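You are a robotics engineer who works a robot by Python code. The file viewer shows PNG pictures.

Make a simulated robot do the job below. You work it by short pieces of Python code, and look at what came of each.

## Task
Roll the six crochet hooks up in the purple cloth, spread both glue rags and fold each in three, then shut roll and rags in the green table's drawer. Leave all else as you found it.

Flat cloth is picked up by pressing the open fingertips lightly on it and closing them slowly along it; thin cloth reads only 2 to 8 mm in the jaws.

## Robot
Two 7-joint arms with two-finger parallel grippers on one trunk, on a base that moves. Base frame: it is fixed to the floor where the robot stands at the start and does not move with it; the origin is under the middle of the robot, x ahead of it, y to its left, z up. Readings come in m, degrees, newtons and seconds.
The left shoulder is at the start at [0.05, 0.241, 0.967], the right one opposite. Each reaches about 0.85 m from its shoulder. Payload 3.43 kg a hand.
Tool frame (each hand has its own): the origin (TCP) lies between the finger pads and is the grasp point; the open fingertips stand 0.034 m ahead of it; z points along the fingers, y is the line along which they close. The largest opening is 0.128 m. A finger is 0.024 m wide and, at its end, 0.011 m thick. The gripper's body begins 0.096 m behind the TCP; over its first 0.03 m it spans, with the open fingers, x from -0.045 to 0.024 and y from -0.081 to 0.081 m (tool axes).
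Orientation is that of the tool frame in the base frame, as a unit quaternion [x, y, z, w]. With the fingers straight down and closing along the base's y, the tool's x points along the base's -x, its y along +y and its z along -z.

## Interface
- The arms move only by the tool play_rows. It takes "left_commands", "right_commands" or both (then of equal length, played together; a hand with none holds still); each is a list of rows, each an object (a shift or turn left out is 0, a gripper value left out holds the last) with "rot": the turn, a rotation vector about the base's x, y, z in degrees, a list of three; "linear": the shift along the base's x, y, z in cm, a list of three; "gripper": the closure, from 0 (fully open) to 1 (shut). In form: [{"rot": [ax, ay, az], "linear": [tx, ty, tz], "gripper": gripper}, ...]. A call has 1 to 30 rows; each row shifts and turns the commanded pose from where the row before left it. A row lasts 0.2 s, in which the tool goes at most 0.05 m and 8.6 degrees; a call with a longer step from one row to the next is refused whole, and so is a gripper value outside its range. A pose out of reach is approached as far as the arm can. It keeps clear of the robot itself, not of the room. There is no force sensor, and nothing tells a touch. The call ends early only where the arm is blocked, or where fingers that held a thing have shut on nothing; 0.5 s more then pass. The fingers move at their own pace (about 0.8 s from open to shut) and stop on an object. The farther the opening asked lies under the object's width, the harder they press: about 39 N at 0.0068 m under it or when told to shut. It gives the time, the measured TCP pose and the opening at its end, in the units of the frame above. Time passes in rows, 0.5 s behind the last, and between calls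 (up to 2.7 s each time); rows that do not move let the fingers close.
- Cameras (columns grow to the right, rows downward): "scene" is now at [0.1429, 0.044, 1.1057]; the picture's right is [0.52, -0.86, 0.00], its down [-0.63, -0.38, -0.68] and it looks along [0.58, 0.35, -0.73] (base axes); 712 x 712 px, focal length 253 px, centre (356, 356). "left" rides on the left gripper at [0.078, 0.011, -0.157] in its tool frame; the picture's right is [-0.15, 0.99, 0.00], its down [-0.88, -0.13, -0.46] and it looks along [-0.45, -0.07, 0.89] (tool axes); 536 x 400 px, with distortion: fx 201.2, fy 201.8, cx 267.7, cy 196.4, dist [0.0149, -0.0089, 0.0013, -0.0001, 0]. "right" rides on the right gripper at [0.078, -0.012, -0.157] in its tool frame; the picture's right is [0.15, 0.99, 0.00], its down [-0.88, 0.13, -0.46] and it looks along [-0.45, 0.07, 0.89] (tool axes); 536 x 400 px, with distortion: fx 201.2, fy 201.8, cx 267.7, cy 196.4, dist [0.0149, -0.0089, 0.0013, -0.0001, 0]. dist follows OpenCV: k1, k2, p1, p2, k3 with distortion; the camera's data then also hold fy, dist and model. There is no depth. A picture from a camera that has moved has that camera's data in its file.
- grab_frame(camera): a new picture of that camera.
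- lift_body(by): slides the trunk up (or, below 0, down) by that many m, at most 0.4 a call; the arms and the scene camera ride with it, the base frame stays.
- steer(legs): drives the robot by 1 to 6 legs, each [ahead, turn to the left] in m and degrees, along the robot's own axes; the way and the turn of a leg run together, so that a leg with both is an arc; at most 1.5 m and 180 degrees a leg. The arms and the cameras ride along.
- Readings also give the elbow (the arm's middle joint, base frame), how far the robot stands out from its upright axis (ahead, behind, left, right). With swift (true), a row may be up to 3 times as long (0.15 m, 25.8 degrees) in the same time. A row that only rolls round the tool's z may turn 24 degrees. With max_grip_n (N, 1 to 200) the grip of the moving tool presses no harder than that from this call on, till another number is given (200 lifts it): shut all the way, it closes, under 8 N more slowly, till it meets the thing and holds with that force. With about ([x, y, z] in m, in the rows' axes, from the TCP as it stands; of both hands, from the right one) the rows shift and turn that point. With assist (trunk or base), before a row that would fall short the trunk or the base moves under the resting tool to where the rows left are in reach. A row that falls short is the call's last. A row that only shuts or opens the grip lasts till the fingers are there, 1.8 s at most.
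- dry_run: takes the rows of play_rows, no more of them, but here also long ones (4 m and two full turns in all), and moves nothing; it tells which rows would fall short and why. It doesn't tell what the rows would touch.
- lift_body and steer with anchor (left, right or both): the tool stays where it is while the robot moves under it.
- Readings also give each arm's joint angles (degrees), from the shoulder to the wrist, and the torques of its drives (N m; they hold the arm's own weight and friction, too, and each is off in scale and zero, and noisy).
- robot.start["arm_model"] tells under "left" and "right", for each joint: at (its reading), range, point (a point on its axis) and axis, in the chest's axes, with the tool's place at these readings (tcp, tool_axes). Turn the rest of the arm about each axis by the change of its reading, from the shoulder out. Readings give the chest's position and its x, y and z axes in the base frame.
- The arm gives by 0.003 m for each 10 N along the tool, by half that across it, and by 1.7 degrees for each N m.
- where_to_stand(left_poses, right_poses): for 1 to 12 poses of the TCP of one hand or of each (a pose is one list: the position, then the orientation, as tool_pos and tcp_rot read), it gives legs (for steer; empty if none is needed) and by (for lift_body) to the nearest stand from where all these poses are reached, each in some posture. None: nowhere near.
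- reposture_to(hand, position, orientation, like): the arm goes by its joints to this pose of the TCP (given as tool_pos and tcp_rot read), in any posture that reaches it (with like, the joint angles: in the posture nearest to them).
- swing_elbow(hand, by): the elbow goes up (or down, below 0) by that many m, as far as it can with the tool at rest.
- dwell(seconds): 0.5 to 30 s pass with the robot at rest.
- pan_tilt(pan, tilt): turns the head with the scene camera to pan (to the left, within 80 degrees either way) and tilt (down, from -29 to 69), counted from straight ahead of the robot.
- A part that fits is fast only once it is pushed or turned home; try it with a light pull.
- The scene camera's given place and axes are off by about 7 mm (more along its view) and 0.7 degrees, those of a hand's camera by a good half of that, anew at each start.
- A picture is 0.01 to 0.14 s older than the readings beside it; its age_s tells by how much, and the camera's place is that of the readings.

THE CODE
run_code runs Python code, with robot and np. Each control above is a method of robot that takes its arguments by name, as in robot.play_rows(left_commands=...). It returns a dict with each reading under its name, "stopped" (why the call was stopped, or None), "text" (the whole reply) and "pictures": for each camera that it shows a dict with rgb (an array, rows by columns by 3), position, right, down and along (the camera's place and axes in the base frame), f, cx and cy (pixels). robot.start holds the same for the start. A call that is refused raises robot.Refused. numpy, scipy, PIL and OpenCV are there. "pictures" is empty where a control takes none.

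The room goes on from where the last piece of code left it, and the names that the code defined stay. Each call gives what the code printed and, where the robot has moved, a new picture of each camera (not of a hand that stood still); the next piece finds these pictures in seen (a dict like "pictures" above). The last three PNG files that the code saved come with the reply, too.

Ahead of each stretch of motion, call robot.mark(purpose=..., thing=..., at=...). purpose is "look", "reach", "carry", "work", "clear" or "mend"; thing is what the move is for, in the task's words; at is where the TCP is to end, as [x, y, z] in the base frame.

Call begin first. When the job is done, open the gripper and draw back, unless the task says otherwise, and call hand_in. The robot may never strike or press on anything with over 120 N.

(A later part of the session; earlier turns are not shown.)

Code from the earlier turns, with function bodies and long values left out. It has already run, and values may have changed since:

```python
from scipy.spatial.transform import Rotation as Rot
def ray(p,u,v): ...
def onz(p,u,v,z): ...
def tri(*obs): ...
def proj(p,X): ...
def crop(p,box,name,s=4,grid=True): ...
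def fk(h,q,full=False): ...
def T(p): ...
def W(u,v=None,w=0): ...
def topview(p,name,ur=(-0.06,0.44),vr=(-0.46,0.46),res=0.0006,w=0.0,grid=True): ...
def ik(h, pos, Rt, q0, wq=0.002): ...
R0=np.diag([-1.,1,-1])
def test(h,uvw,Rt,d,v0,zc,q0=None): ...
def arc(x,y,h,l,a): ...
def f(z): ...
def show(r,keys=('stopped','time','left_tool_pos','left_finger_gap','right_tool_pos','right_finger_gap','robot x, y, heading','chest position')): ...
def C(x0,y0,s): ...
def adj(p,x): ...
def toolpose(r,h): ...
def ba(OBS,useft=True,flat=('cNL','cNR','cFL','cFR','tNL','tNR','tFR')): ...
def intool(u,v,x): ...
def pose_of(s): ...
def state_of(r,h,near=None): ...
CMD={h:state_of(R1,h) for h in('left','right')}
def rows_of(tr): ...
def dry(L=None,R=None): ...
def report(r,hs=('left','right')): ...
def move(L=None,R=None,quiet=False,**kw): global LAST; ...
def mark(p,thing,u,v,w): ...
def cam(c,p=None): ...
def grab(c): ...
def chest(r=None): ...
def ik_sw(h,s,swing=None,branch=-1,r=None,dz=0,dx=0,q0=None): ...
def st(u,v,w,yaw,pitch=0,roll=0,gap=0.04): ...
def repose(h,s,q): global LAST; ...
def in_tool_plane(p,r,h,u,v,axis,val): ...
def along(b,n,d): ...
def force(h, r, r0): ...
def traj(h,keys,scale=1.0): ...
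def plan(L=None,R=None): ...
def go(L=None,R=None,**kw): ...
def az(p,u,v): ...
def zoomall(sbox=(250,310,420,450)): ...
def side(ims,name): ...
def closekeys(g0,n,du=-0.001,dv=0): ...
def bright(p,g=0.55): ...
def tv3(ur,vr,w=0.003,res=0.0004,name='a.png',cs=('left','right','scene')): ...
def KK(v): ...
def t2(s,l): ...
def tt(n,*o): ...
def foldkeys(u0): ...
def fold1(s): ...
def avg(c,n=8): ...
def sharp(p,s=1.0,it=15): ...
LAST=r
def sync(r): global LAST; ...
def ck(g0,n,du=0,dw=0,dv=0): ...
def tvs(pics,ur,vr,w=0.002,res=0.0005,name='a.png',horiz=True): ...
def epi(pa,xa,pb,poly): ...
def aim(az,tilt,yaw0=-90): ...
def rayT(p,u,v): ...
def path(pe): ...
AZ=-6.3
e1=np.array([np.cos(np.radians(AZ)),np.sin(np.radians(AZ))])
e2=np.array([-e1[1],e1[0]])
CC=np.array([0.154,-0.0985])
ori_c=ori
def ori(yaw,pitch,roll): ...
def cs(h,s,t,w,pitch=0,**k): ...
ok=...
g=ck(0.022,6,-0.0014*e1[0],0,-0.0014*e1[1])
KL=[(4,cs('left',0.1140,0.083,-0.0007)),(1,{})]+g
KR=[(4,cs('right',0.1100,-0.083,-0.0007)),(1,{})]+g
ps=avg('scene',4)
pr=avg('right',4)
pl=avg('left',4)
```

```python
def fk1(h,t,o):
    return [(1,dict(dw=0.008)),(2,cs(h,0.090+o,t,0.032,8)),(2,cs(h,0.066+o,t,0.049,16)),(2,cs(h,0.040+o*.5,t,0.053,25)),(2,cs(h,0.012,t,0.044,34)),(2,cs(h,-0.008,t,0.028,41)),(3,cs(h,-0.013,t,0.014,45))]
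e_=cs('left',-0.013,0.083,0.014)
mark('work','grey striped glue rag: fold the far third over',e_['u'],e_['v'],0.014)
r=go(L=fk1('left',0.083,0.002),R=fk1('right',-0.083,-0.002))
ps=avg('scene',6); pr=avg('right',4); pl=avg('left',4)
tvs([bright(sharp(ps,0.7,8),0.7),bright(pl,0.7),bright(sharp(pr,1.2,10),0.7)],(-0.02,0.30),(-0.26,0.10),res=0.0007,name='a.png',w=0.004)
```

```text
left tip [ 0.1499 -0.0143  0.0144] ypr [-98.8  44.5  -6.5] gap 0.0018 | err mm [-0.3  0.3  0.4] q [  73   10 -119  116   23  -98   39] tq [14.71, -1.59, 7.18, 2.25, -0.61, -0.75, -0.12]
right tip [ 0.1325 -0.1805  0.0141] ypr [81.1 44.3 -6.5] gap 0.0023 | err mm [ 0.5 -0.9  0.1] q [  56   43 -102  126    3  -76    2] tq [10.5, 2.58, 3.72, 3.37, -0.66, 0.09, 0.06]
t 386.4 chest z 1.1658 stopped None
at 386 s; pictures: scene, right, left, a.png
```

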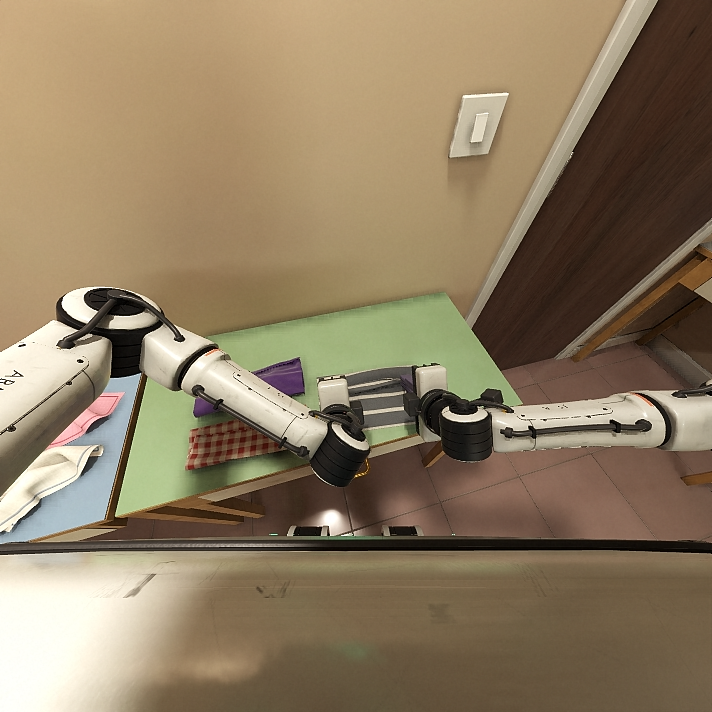

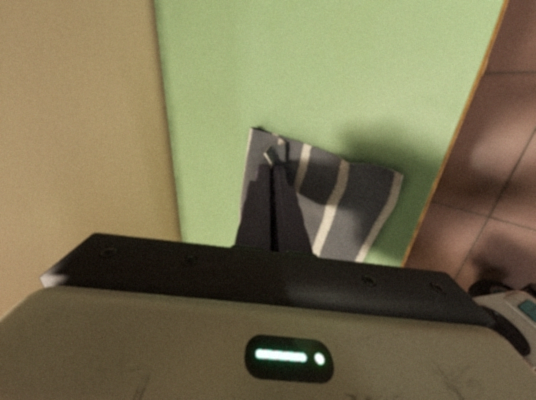

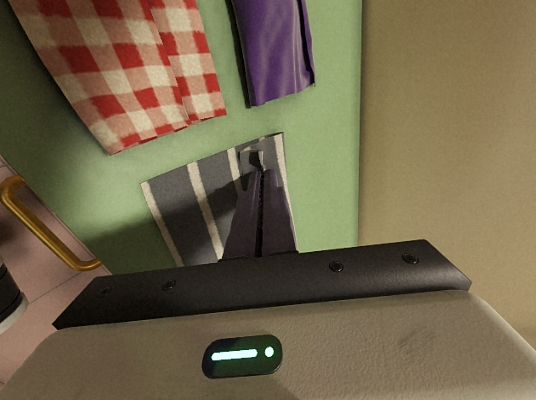

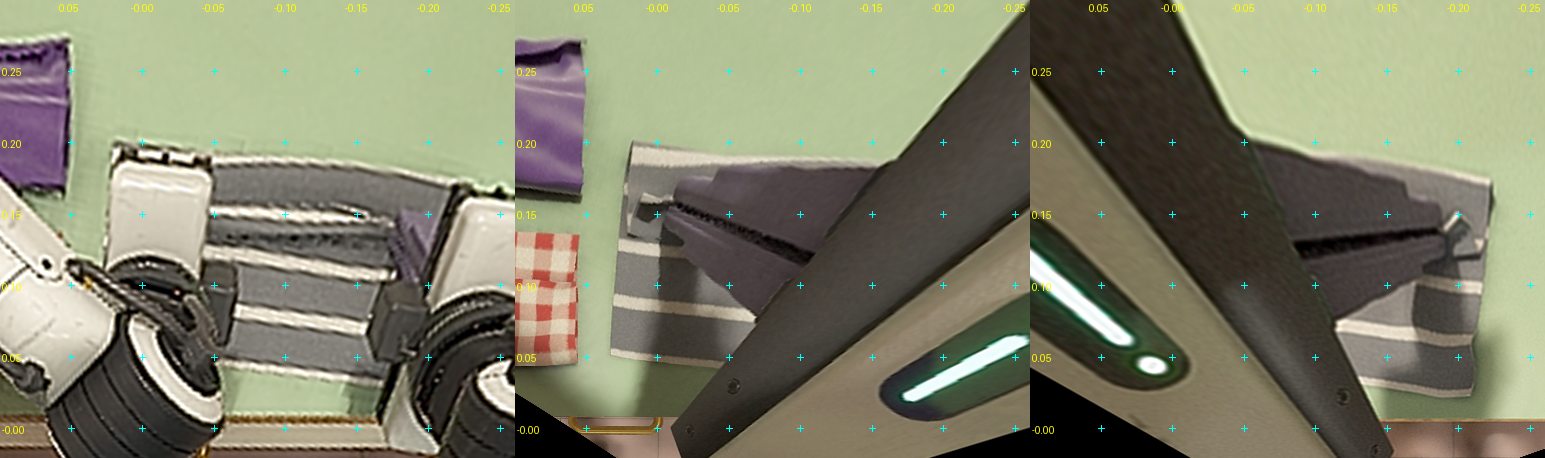

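```python
pl=avg('left',8);pr=avg('right',8)
crop(bright(sharp(pl,0.8,8),0.6),(190,115,320,215),'a.png',s=8)
crop(bright(sharp(pr,1.2,14),0.6),(220,115,350,215),'b.png',s=8)
```

```text
at 386 s; pictures: a.png, b.png
```

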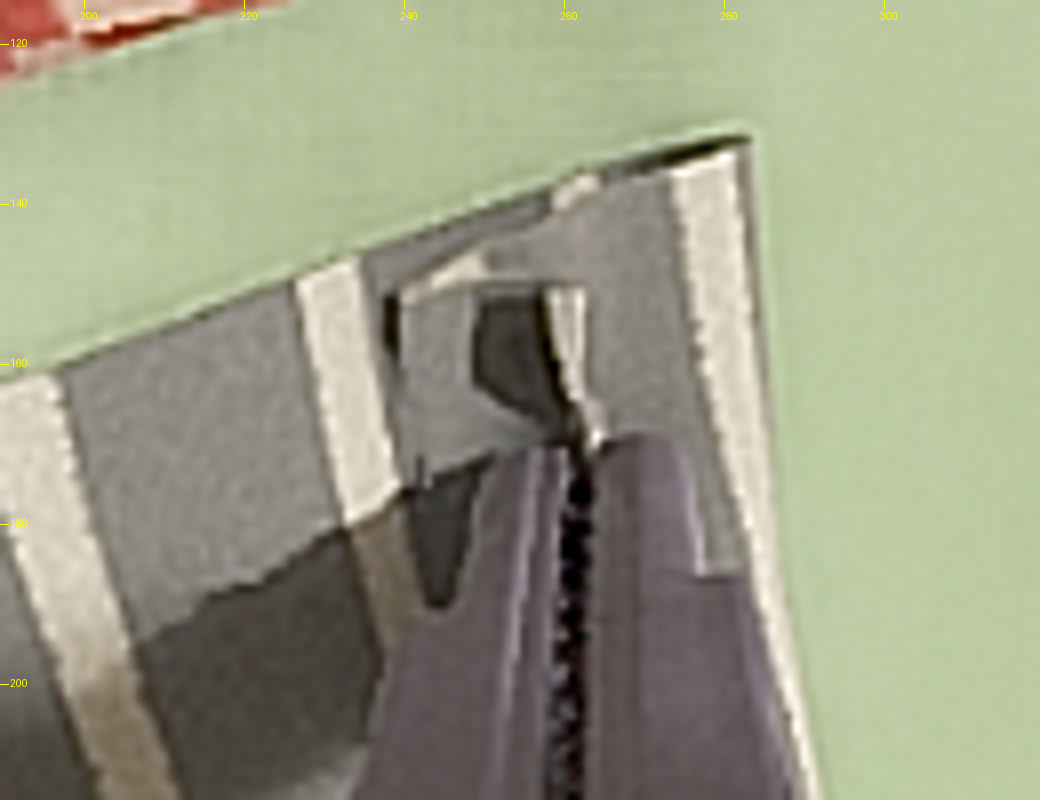

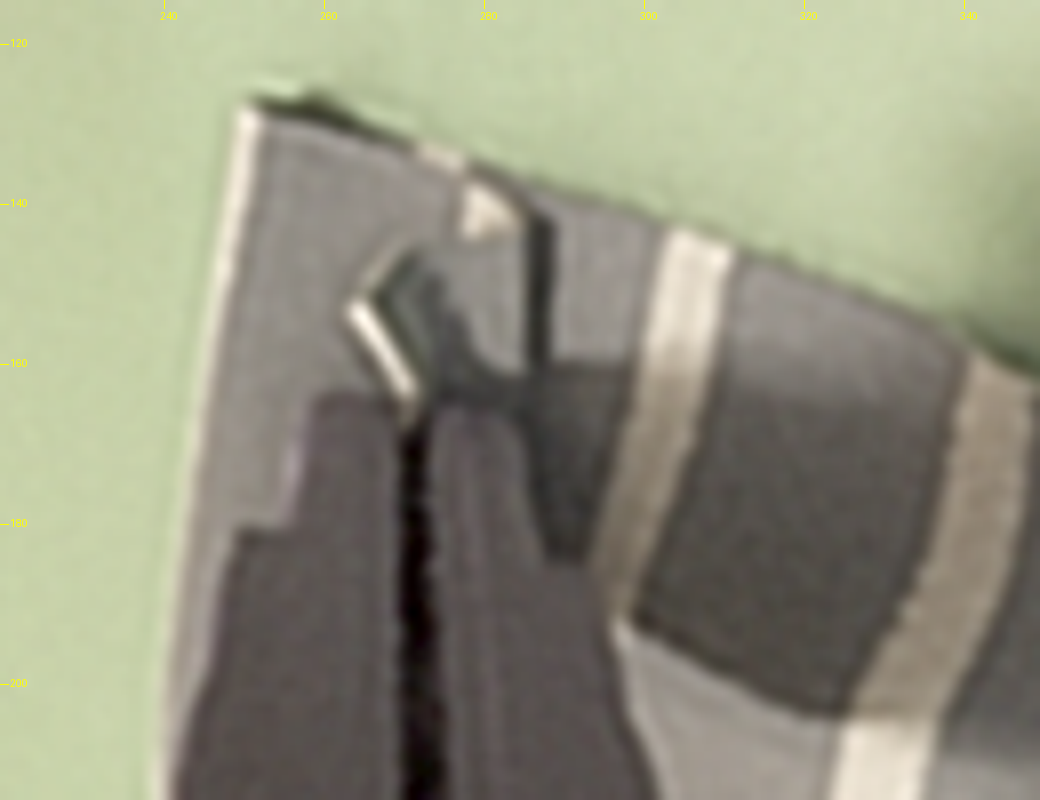

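```python
e_=cs('left',0.018,0.083,0.058)
mark('work','grey striped glue rag: fold the far third over',e_['u'],e_['v'],0.058)
def kk(h,t): return [(3,cs(h,-0.006,t,0.038,45)),(3,cs(h,0.020,t,0.058,45))]
r=go(L=kk('left',0.083),R=kk('right',-0.083))
ps=avg('scene',6); pr=avg('right',6); pl=avg('left',6)
crop(bright(sharp(pl,0.8,8),0.6),(150,105,320,235),'b.png',s=6)
crop(bright(sharp(pr,1.2,14),0.6),(220,105,390,235),'c.png',s=6)
tvs([bright(sharp(ps,0.7,8),0.7),bright(pl,0.7),bright(sharp(pr,1.2,10),0.7)],(-0.02,0.30),(-0.26,0.10),res=0.0007,name='a.png',w=0.004)
```

```text
left tip [ 0.1832 -0.0175  0.0579] ypr [-98.7  44.3  -6.4] gap 0.0018 | err mm [ 0.2  0.7 -0.1] q [  78   14 -114  118   28  -96   33] tq [16.34, -0.94, 7.26, 1.68, -0.89, -0.66, -0.06]
right tip [ 0.1657 -0.1837  0.058 ] ypr [80.8 44.6 -6.4] gap 0.0023 | err mm [ 0.9 -0.5 -0. ] q [ 63  42 -98 126  12 -77  -1] tq [12.45, 1.34, 4.42, 3.12, -0.81, 0.14, 0.08]
t 387.9 chest z 1.1651 stopped None
at 388 s; pictures: scene, right, left, b.png, c.png, a.png
```

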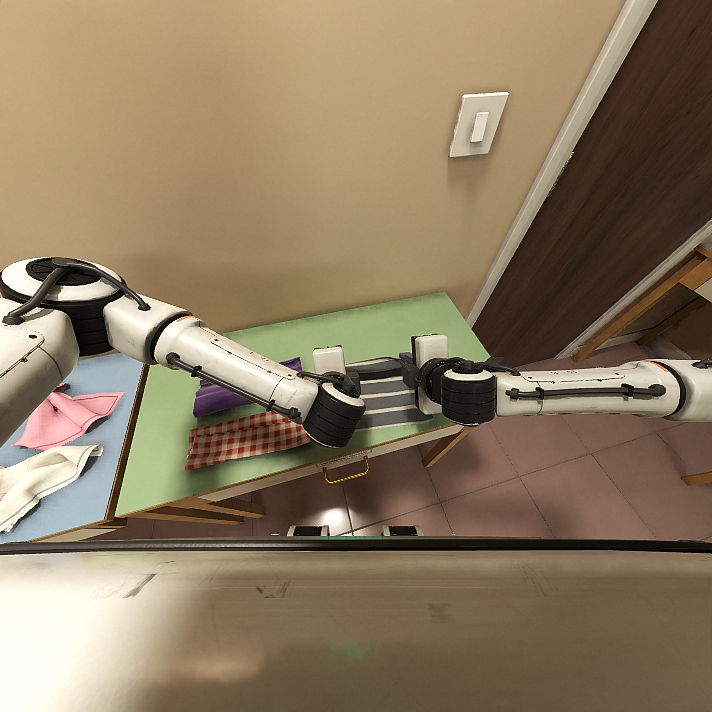

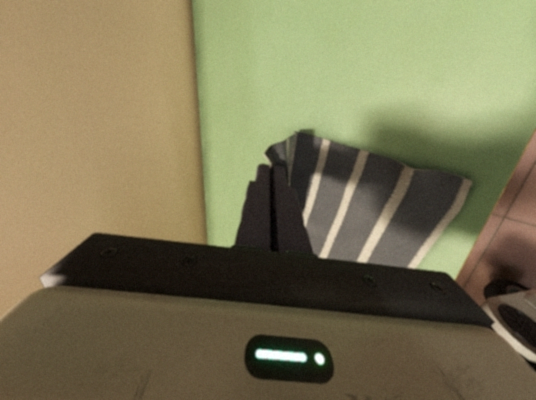

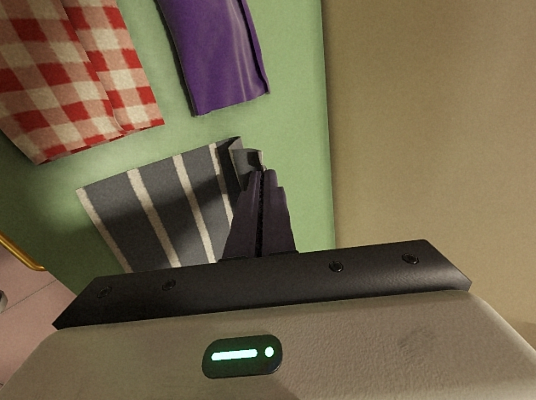

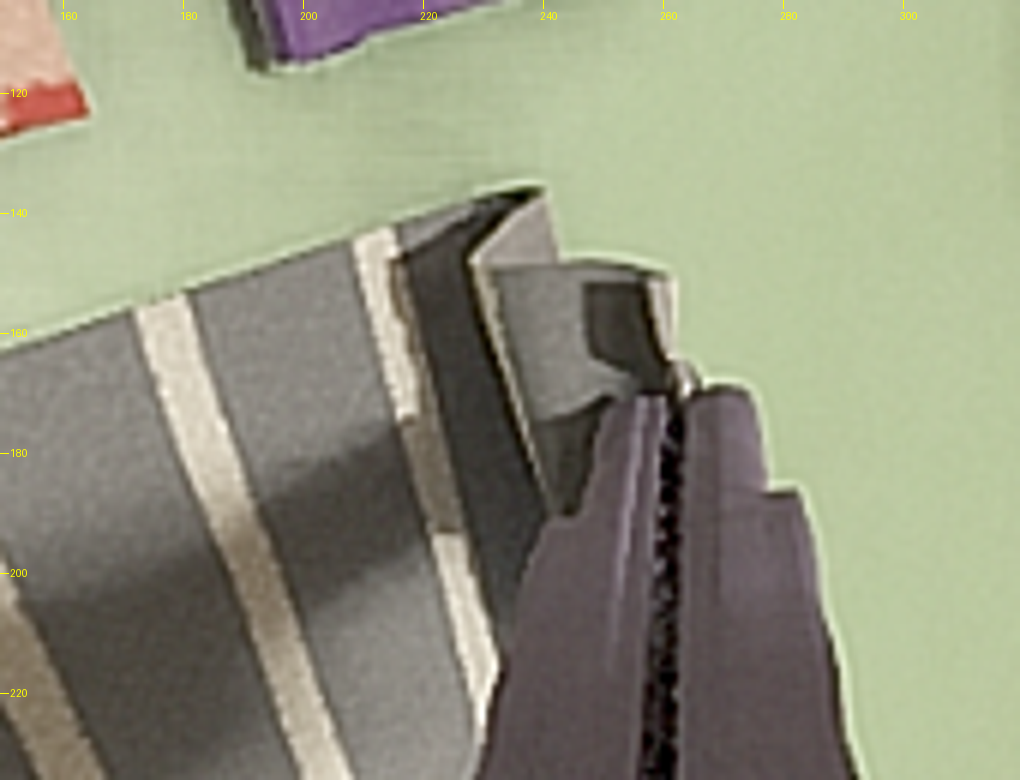

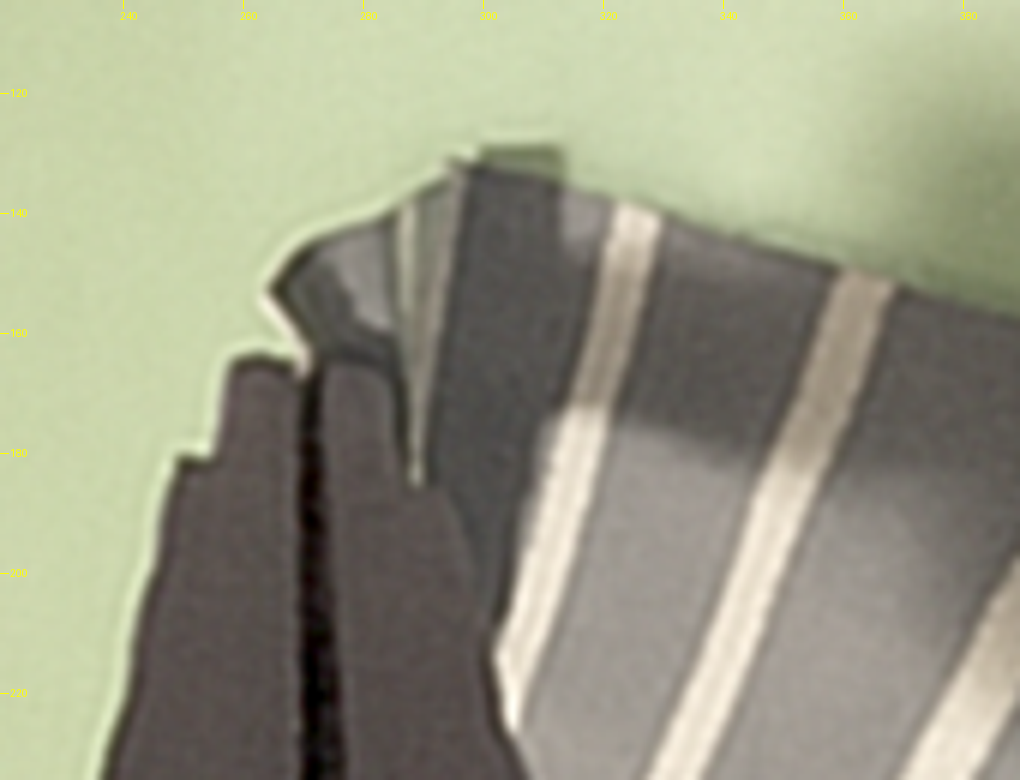

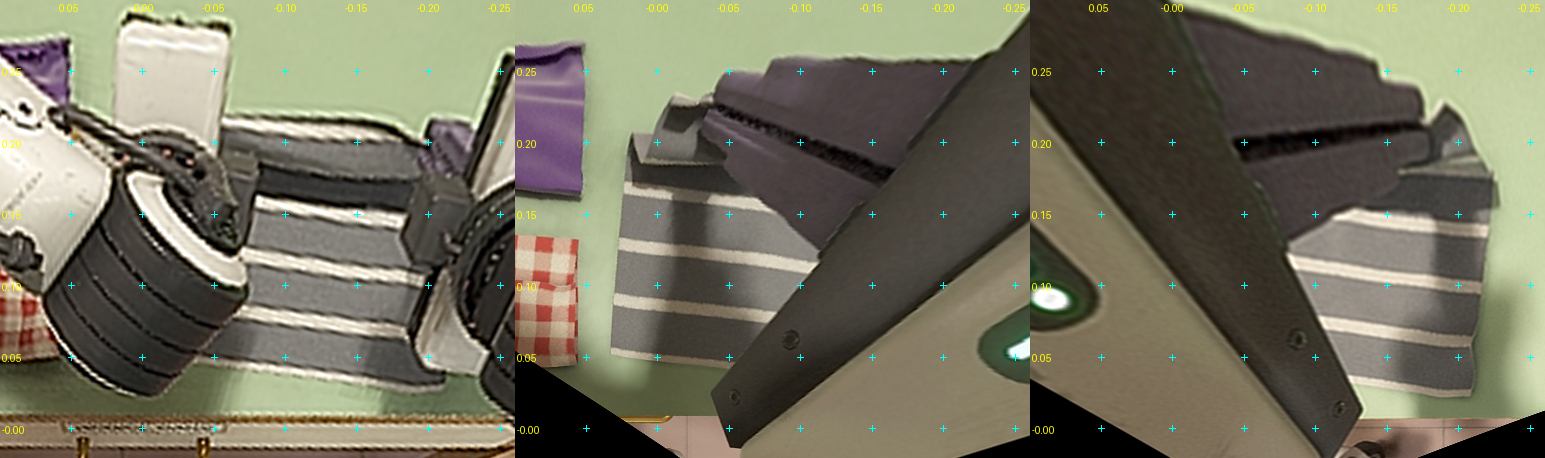

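```python
def prof(p,u,v,t):
    o,d=rayT(p,u,v);k=(t-(o[:2]-CC)@e2)/(d[:2]@e2);x=o+k*d;return np.array([(x[:2]-CC)@e1,x[2]]).round(4)
def st(x): x=np.array(x);return np.array([(x[:2]-CC)@e1,(x[:2]-CC)@e2]).round(4)
pl=avg('left',12);pr=avg('right',12)
for px in [(76,189),(175,155),(212,143),(240,136)]:
    print(px,st(T(onz(pl,*px,0.7514))))
tl=0.127
for px in [(240,136),(234,141),(228,148),(240,148),(247,148),(255,148),(261,150)]: print('L',px,prof(pl,*px,tl))
for px in [(471,180),(366,151),(326,139),(298,132)]:
    print(px,st(T(onz(pr,*px,0.7514))))
for px in [(298,132),(294,132),(287,137),(280,142),(272,146),(264,153)]: print('R',px,prof(pr,*px,-0.119))
crop(bright(sharp(pl,0.8,8),0.6),(205,125,285,185),'b.png',s=14)
```

```text
(76, 189) [-0.1146  0.1196]
(175, 155) [-0.0379  0.1222]
(212, 143) [0.0037 0.123 ]
(240, 136) [0.0422 0.1214]
L (240, 136) [0.0219 0.029 ]
L (234, 141) [0.004  0.0424]
L (228, 148) [-0.0153  0.06  ]
L (240, 148) [-0.0122  0.0721]
L (247, 148) [-0.0104  0.0787]
L (255, 148) [-0.0085  0.086 ]
L (261, 150) [-0.0113  0.0955]
(471, 180) [-0.1176 -0.1229]
(366, 151) [-0.0431 -0.122 ]
(326, 139) [-0.0006 -0.1225]
(298, 132) [ 0.0363 -0.1214]
R (298, 132) [ 0.0455 -0.0115]
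R (294, 132) [ 0.0464 -0.0046]
R (287, 137) [0.0281 0.0303]
R (280, 142) [0.0142 0.0566]
R (272, 146) [0.006  0.0757]
R (264, 153) [-0.0067  0.0971]
at 388 s; pictures: b.png
```

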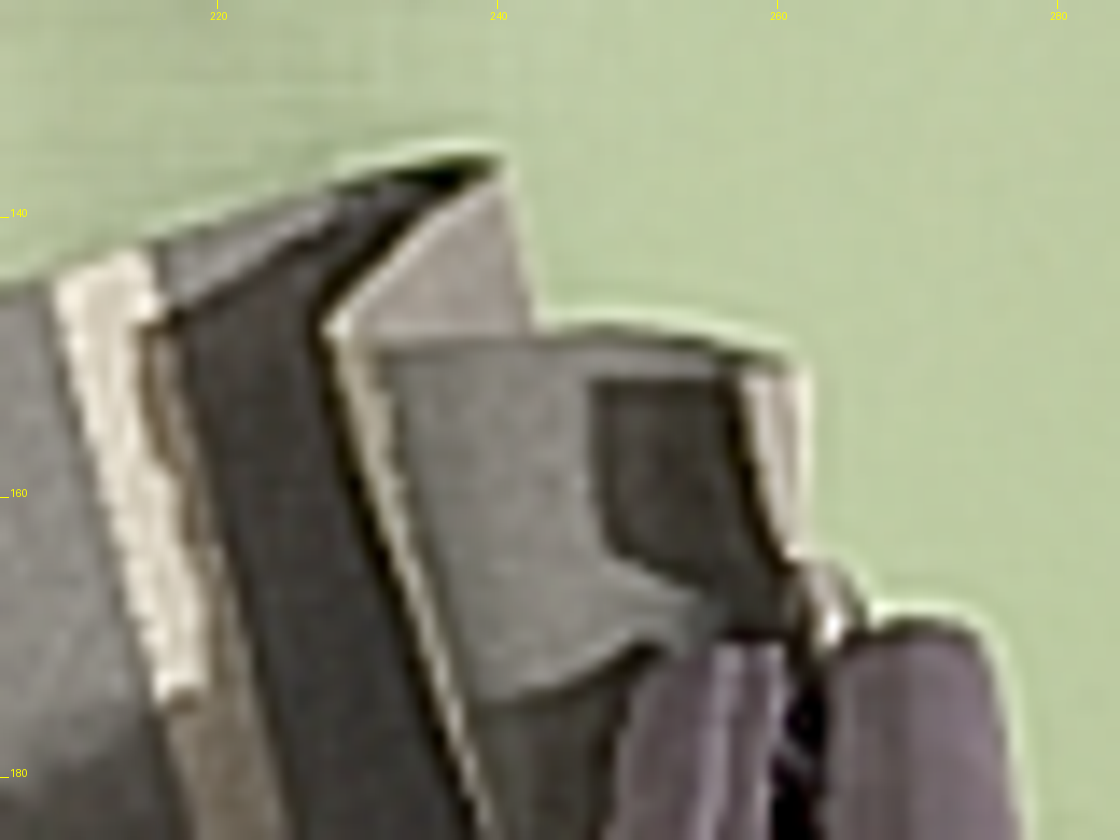

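```python
def kk(h,t,o,pe): return [(2,cs(h,0.003+o,t,0.061,45)),(2,cs(h,-0.019+o,t,0.041,(45+pe)/2)),(3,cs(h,-0.031+o,t,0.015,pe))]
for pe in [52,48,45]:
    d=dry(L=kk('left',0.083,0,pe),R=kk('right',-0.083,-0.003,pe))
    if 'every row is in reach' in d['text']: break
e_=cs('left',-0.031,0.083,0.015)
mark('work','grey striped glue rag: fold the far third over',e_['u'],e_['v'],0.015)
r=go(L=kk('left',0.083,0,pe),R=kk('right',-0.083,-0.003,pe))
ps=avg('scene',6); pr=avg('right',6); pl=avg('left',6)
crop(bright(sharp(pl,0.8,8),0.6),(150,105,320,235),'b.png',s=6)
crop(bright(sharp(pr,1.2,14),0.6),(220,105,390,235),'c.png',s=6)
tvs([bright(sharp(ps,0.7,8),0.7),bright(pl,0.7),bright(sharp(pr,1.2,10),0.7)],(-0.02,0.30),(-0.26,0.10),res=0.0007,name='a.png',w=0.004)
```

```text
7 rows: every row is in reach
left tip [ 0.1323 -0.0124  0.0154] ypr [-100.4   51.6   -8.3] gap 0.0018 | err mm [-0.   0.2  0.4] q [  69    5 -124  116   16 -107   44] tq [12.96, -1.79, 6.6, 2.79, -0.59, -0.92, -0.13]
right tip [ 0.111  -0.178   0.0156] ypr [79.6 51.8 -7.9] gap 0.0023 | err mm [-0.1 -0.7  0.6] q [  51   44 -107  129  -14  -80    8] tq [9.75, 2.2, 3.41, 4.1, -0.67, -0.06, 0.06]
t 389.8 chest z 1.1658 stopped None
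at 390 s; pictures: scene, right, left, b.png, c.png, a.png
```

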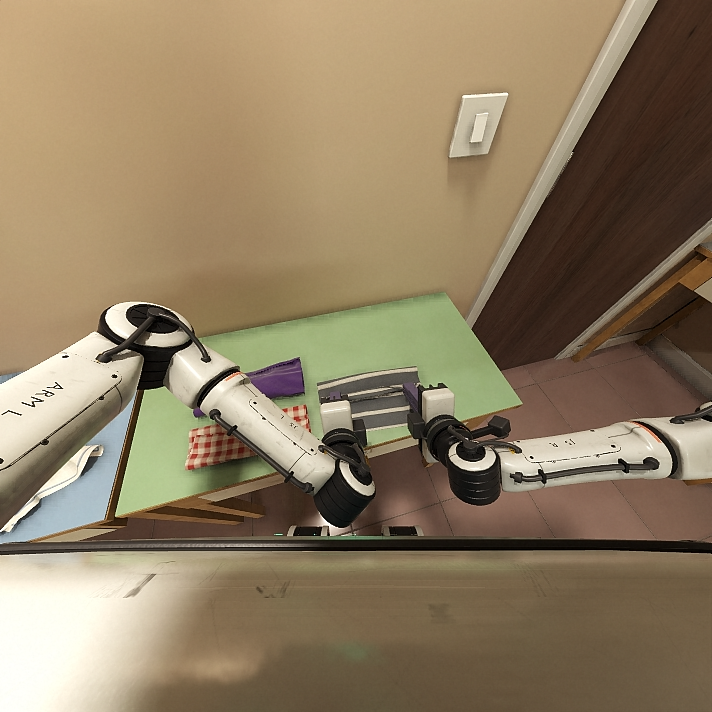

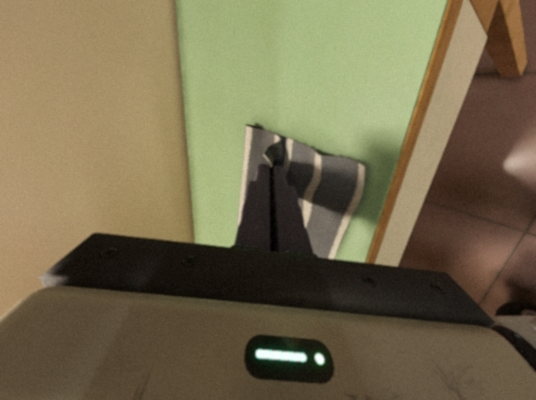

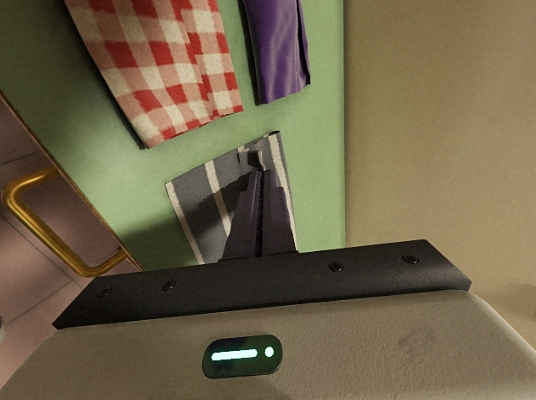

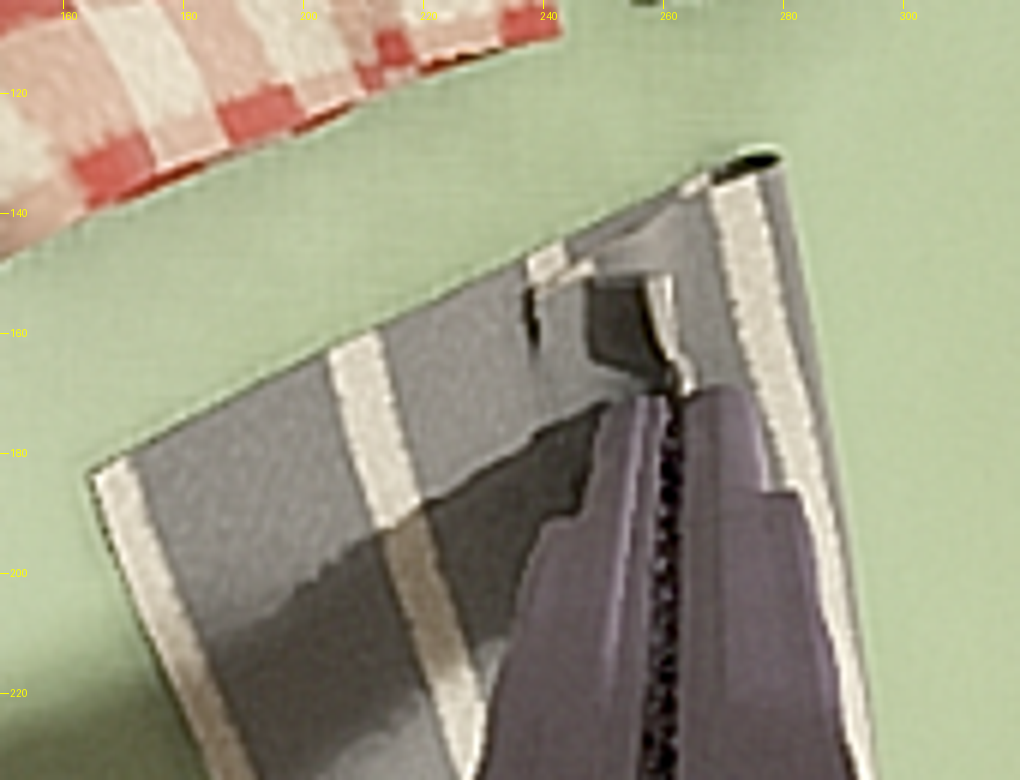

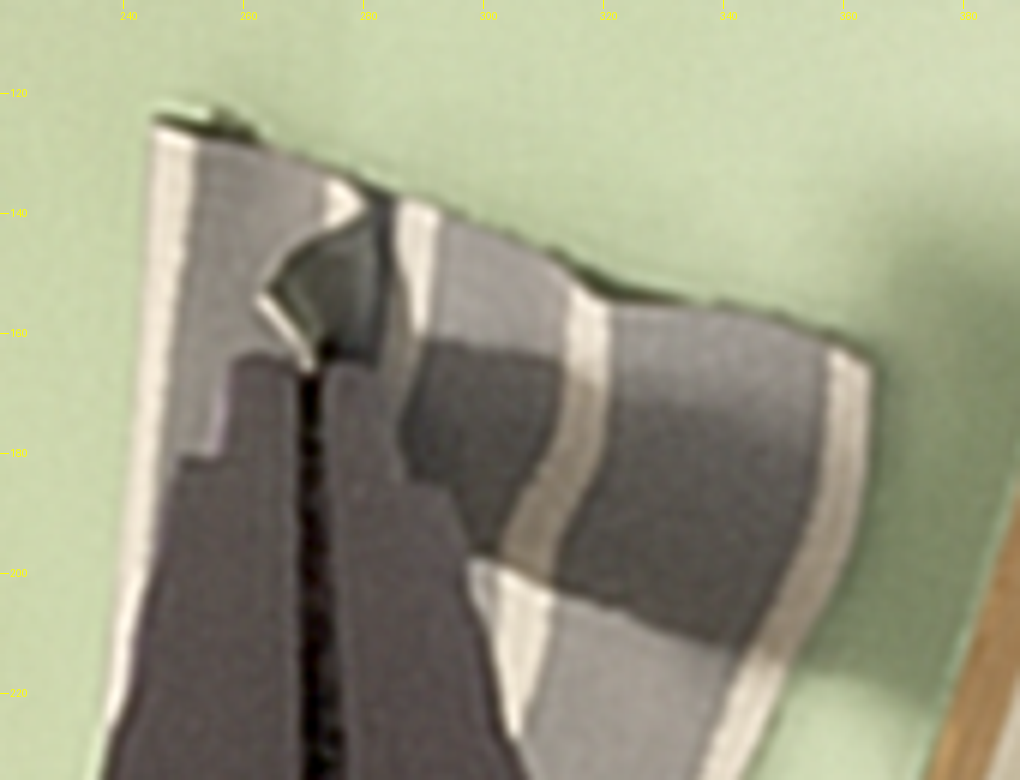

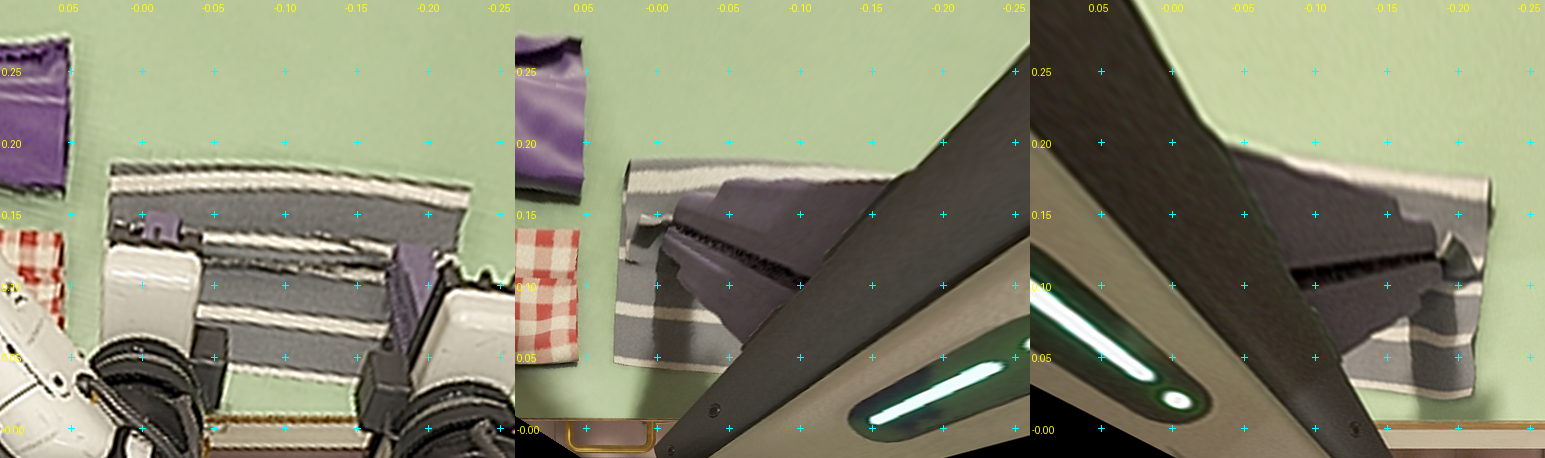

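```python
e_=cs('left',-0.008,0.083,0.022)
mark('work','grey striped glue rag: fold the far third over',e_['u'],e_['v'],0.022)
r=go(L=[(4,cs('left',-0.008,0.083,0.022,52))],R=[(4,cs('right',-0.018,-0.083,0.022,52))])
ps=avg('scene',6); pr=avg('right',6); pl=avg('left',6)
crop(bright(sharp(pl,0.8,8),0.6),(150,105,320,235),'b.png',s=6)
crop(bright(sharp(pr,1.2,14),0.6),(220,105,390,235),'c.png',s=6)
tvs([bright(sharp(ps,0.7,8),0.7),bright(pl,0.7),bright(sharp(pr,1.2,10),0.7)],(-0.02,0.30),(-0.26,0.10),res=0.0007,name='a.png',w=0.004)
```

```text
left tip [ 0.1555 -0.0145  0.0218] ypr [-100.2   51.4   -8.2] gap 0.0018 | err mm [ 0.3  0.7 -0.2] q [  72    7 -123  115   17 -104   42] tq [15.07, -1.51, 6.58, 2.25, -0.85, -0.9, -0.12]
right tip [ 0.1267 -0.1803  0.0218] ypr [79.7 51.6 -8. ] gap 0.0023 | err mm [-0.3 -1.3 -0.2] q [  53   44 -106  128  -11  -78    8] tq [10.52, 1.62, 3.78, 4.17, -0.82, -0.05, 0.08]
t 391.0 chest z 1.1661 stopped None
at 391 s; pictures: scene, right, left, b.png, c.png, a.png
```

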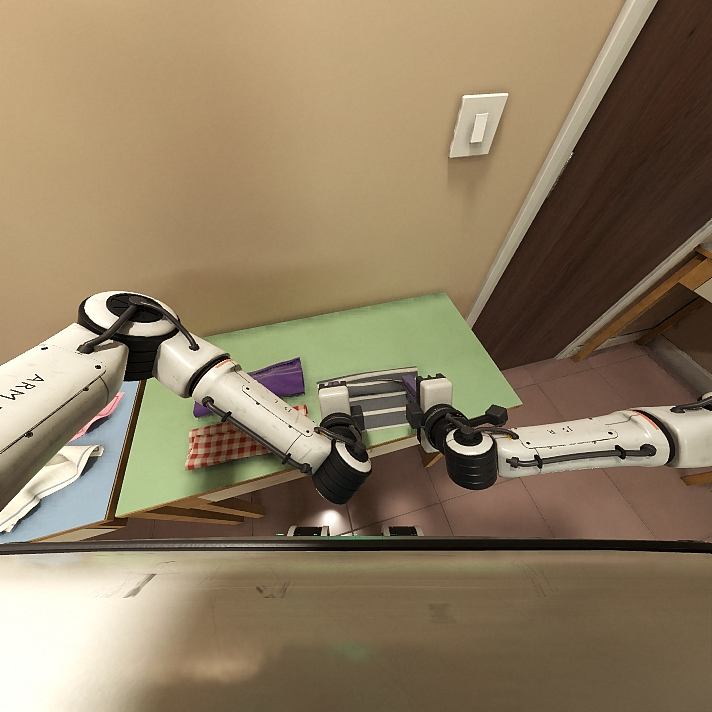

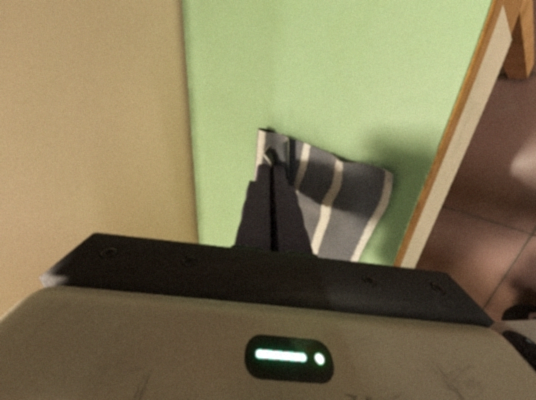

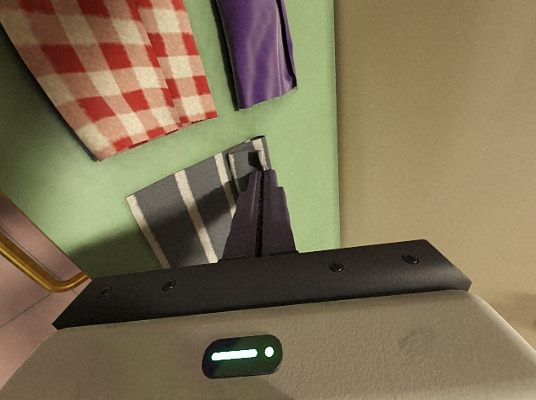

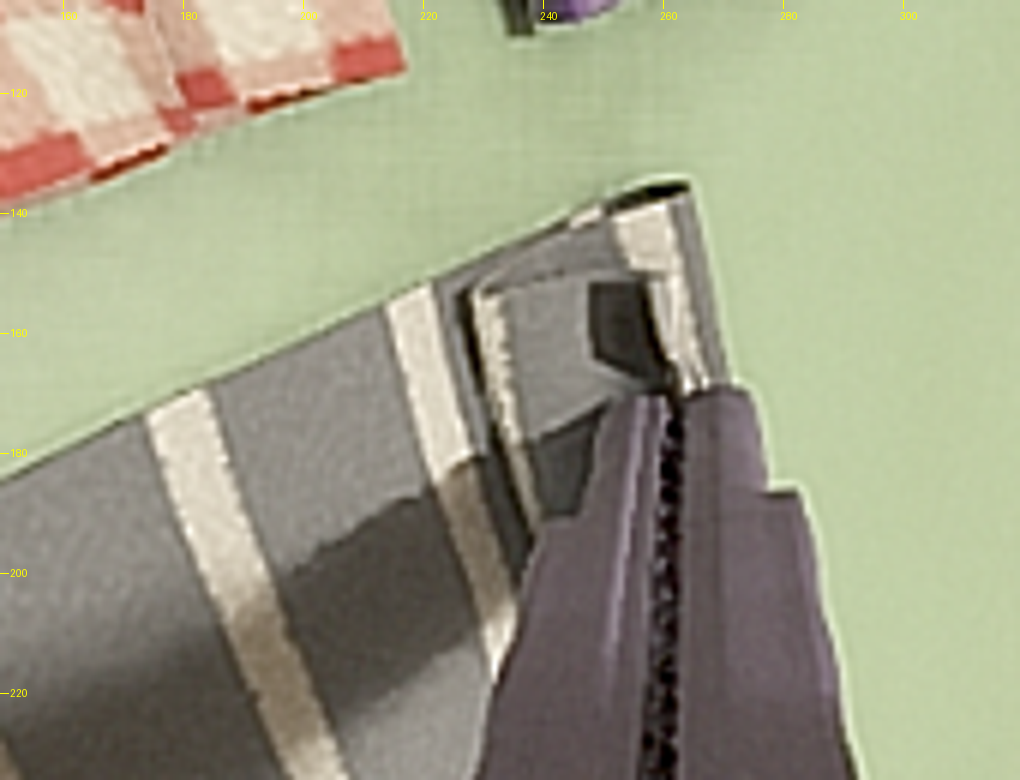

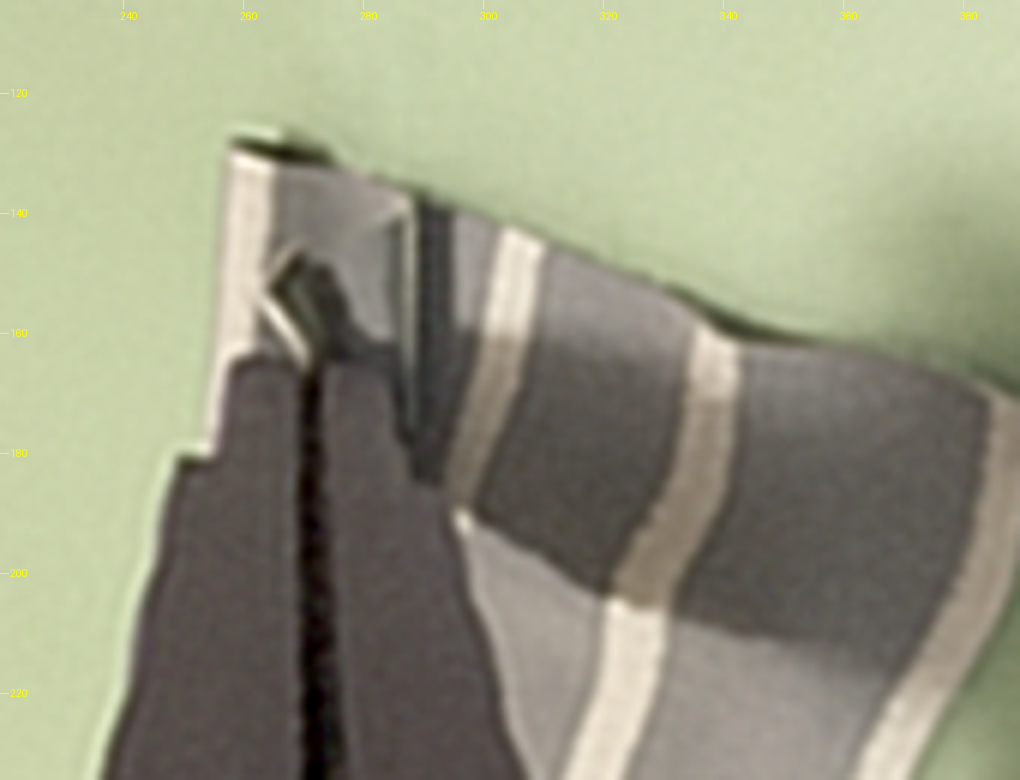

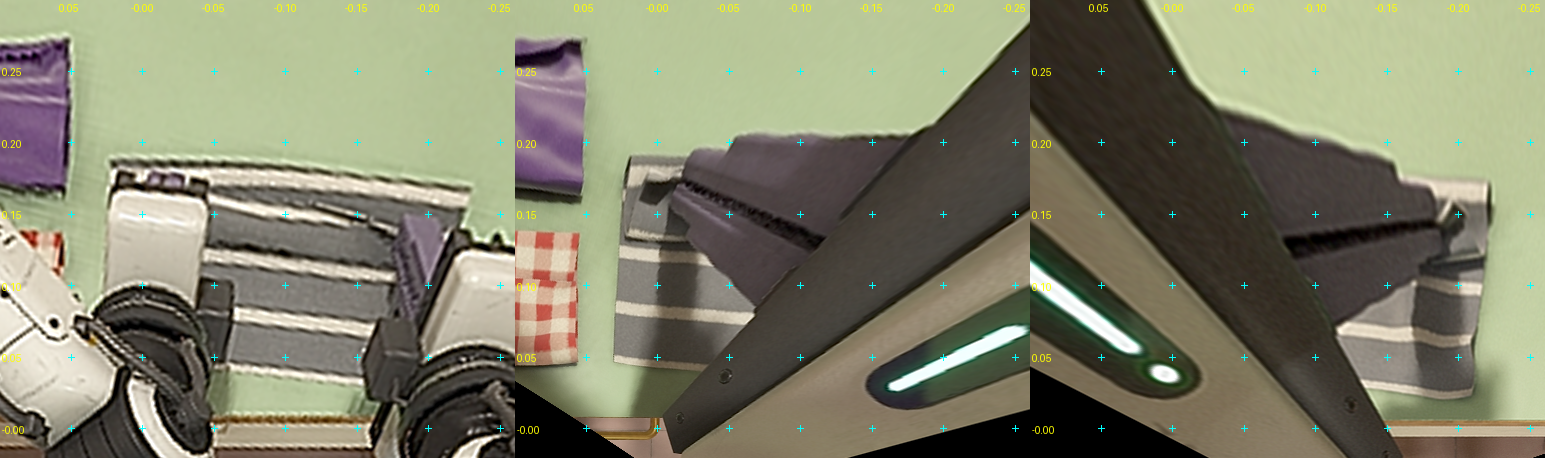

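```python
def kb(h,t,o): return [(3,cs(h,0.018+o,t,0.062,38)),(2,cs(h,0.058+o,t,0.064,24)),(2,cs(h,0.092+o,t,0.036,11)),(3,cs(h,0.107+o,t,0.006,0))]
e_=cs('left',0.107,0.083,0.006)
mark('mend','grey striped glue rag: open the uneven first fold',e_['u'],e_['v'],0.006)
r=go(L=kb('left',0.083,0),R=kb('right',-0.083,-0.003))
ps=avg('scene',6); pr=avg('right',6); pl=avg('left',6)
crop(bright(sharp(pl,0.8,8),0.6),(120,105,320,235),'b.png',s=5)
crop(bright(sharp(pr,1.2,14),0.6),(220,105,420,235),'c.png',s=5)
tvs([bright(sharp(ps,0.7,8),0.7),bright(pl,0.7),bright(sharp(pr,1.2,10),0.7)],(-0.02,0.32),(-0.26,0.10),res=0.0007,name='a.png',w=0.002)
```

```text
left tip [ 0.2695 -0.0268  0.006 ] ypr [-96.1  -0.   -0.2] gap 0.0018 | err mm [0.1 0.9 0. ] q [ 77  12 -95  64  82 -77 -28] tq [22.48, -1.72, 7.84, 0.27, -0.21, -0.01, -0.14]
right tip [ 0.2487 -0.193   0.006 ] ypr [83.7 -0.1 -0.3] gap 0.0023 | err mm [ 0.4 -0.6  0. ] q [ 73  14 -87  59  76 -81 -53] tq [20.09, -0.06, 4.04, 1.69, -0.21, 0.07, 0.14]
t 393.7 chest z 1.1659 stopped None
at 394 s; pictures: scene, right, left, b.png, c.png, a.png
```

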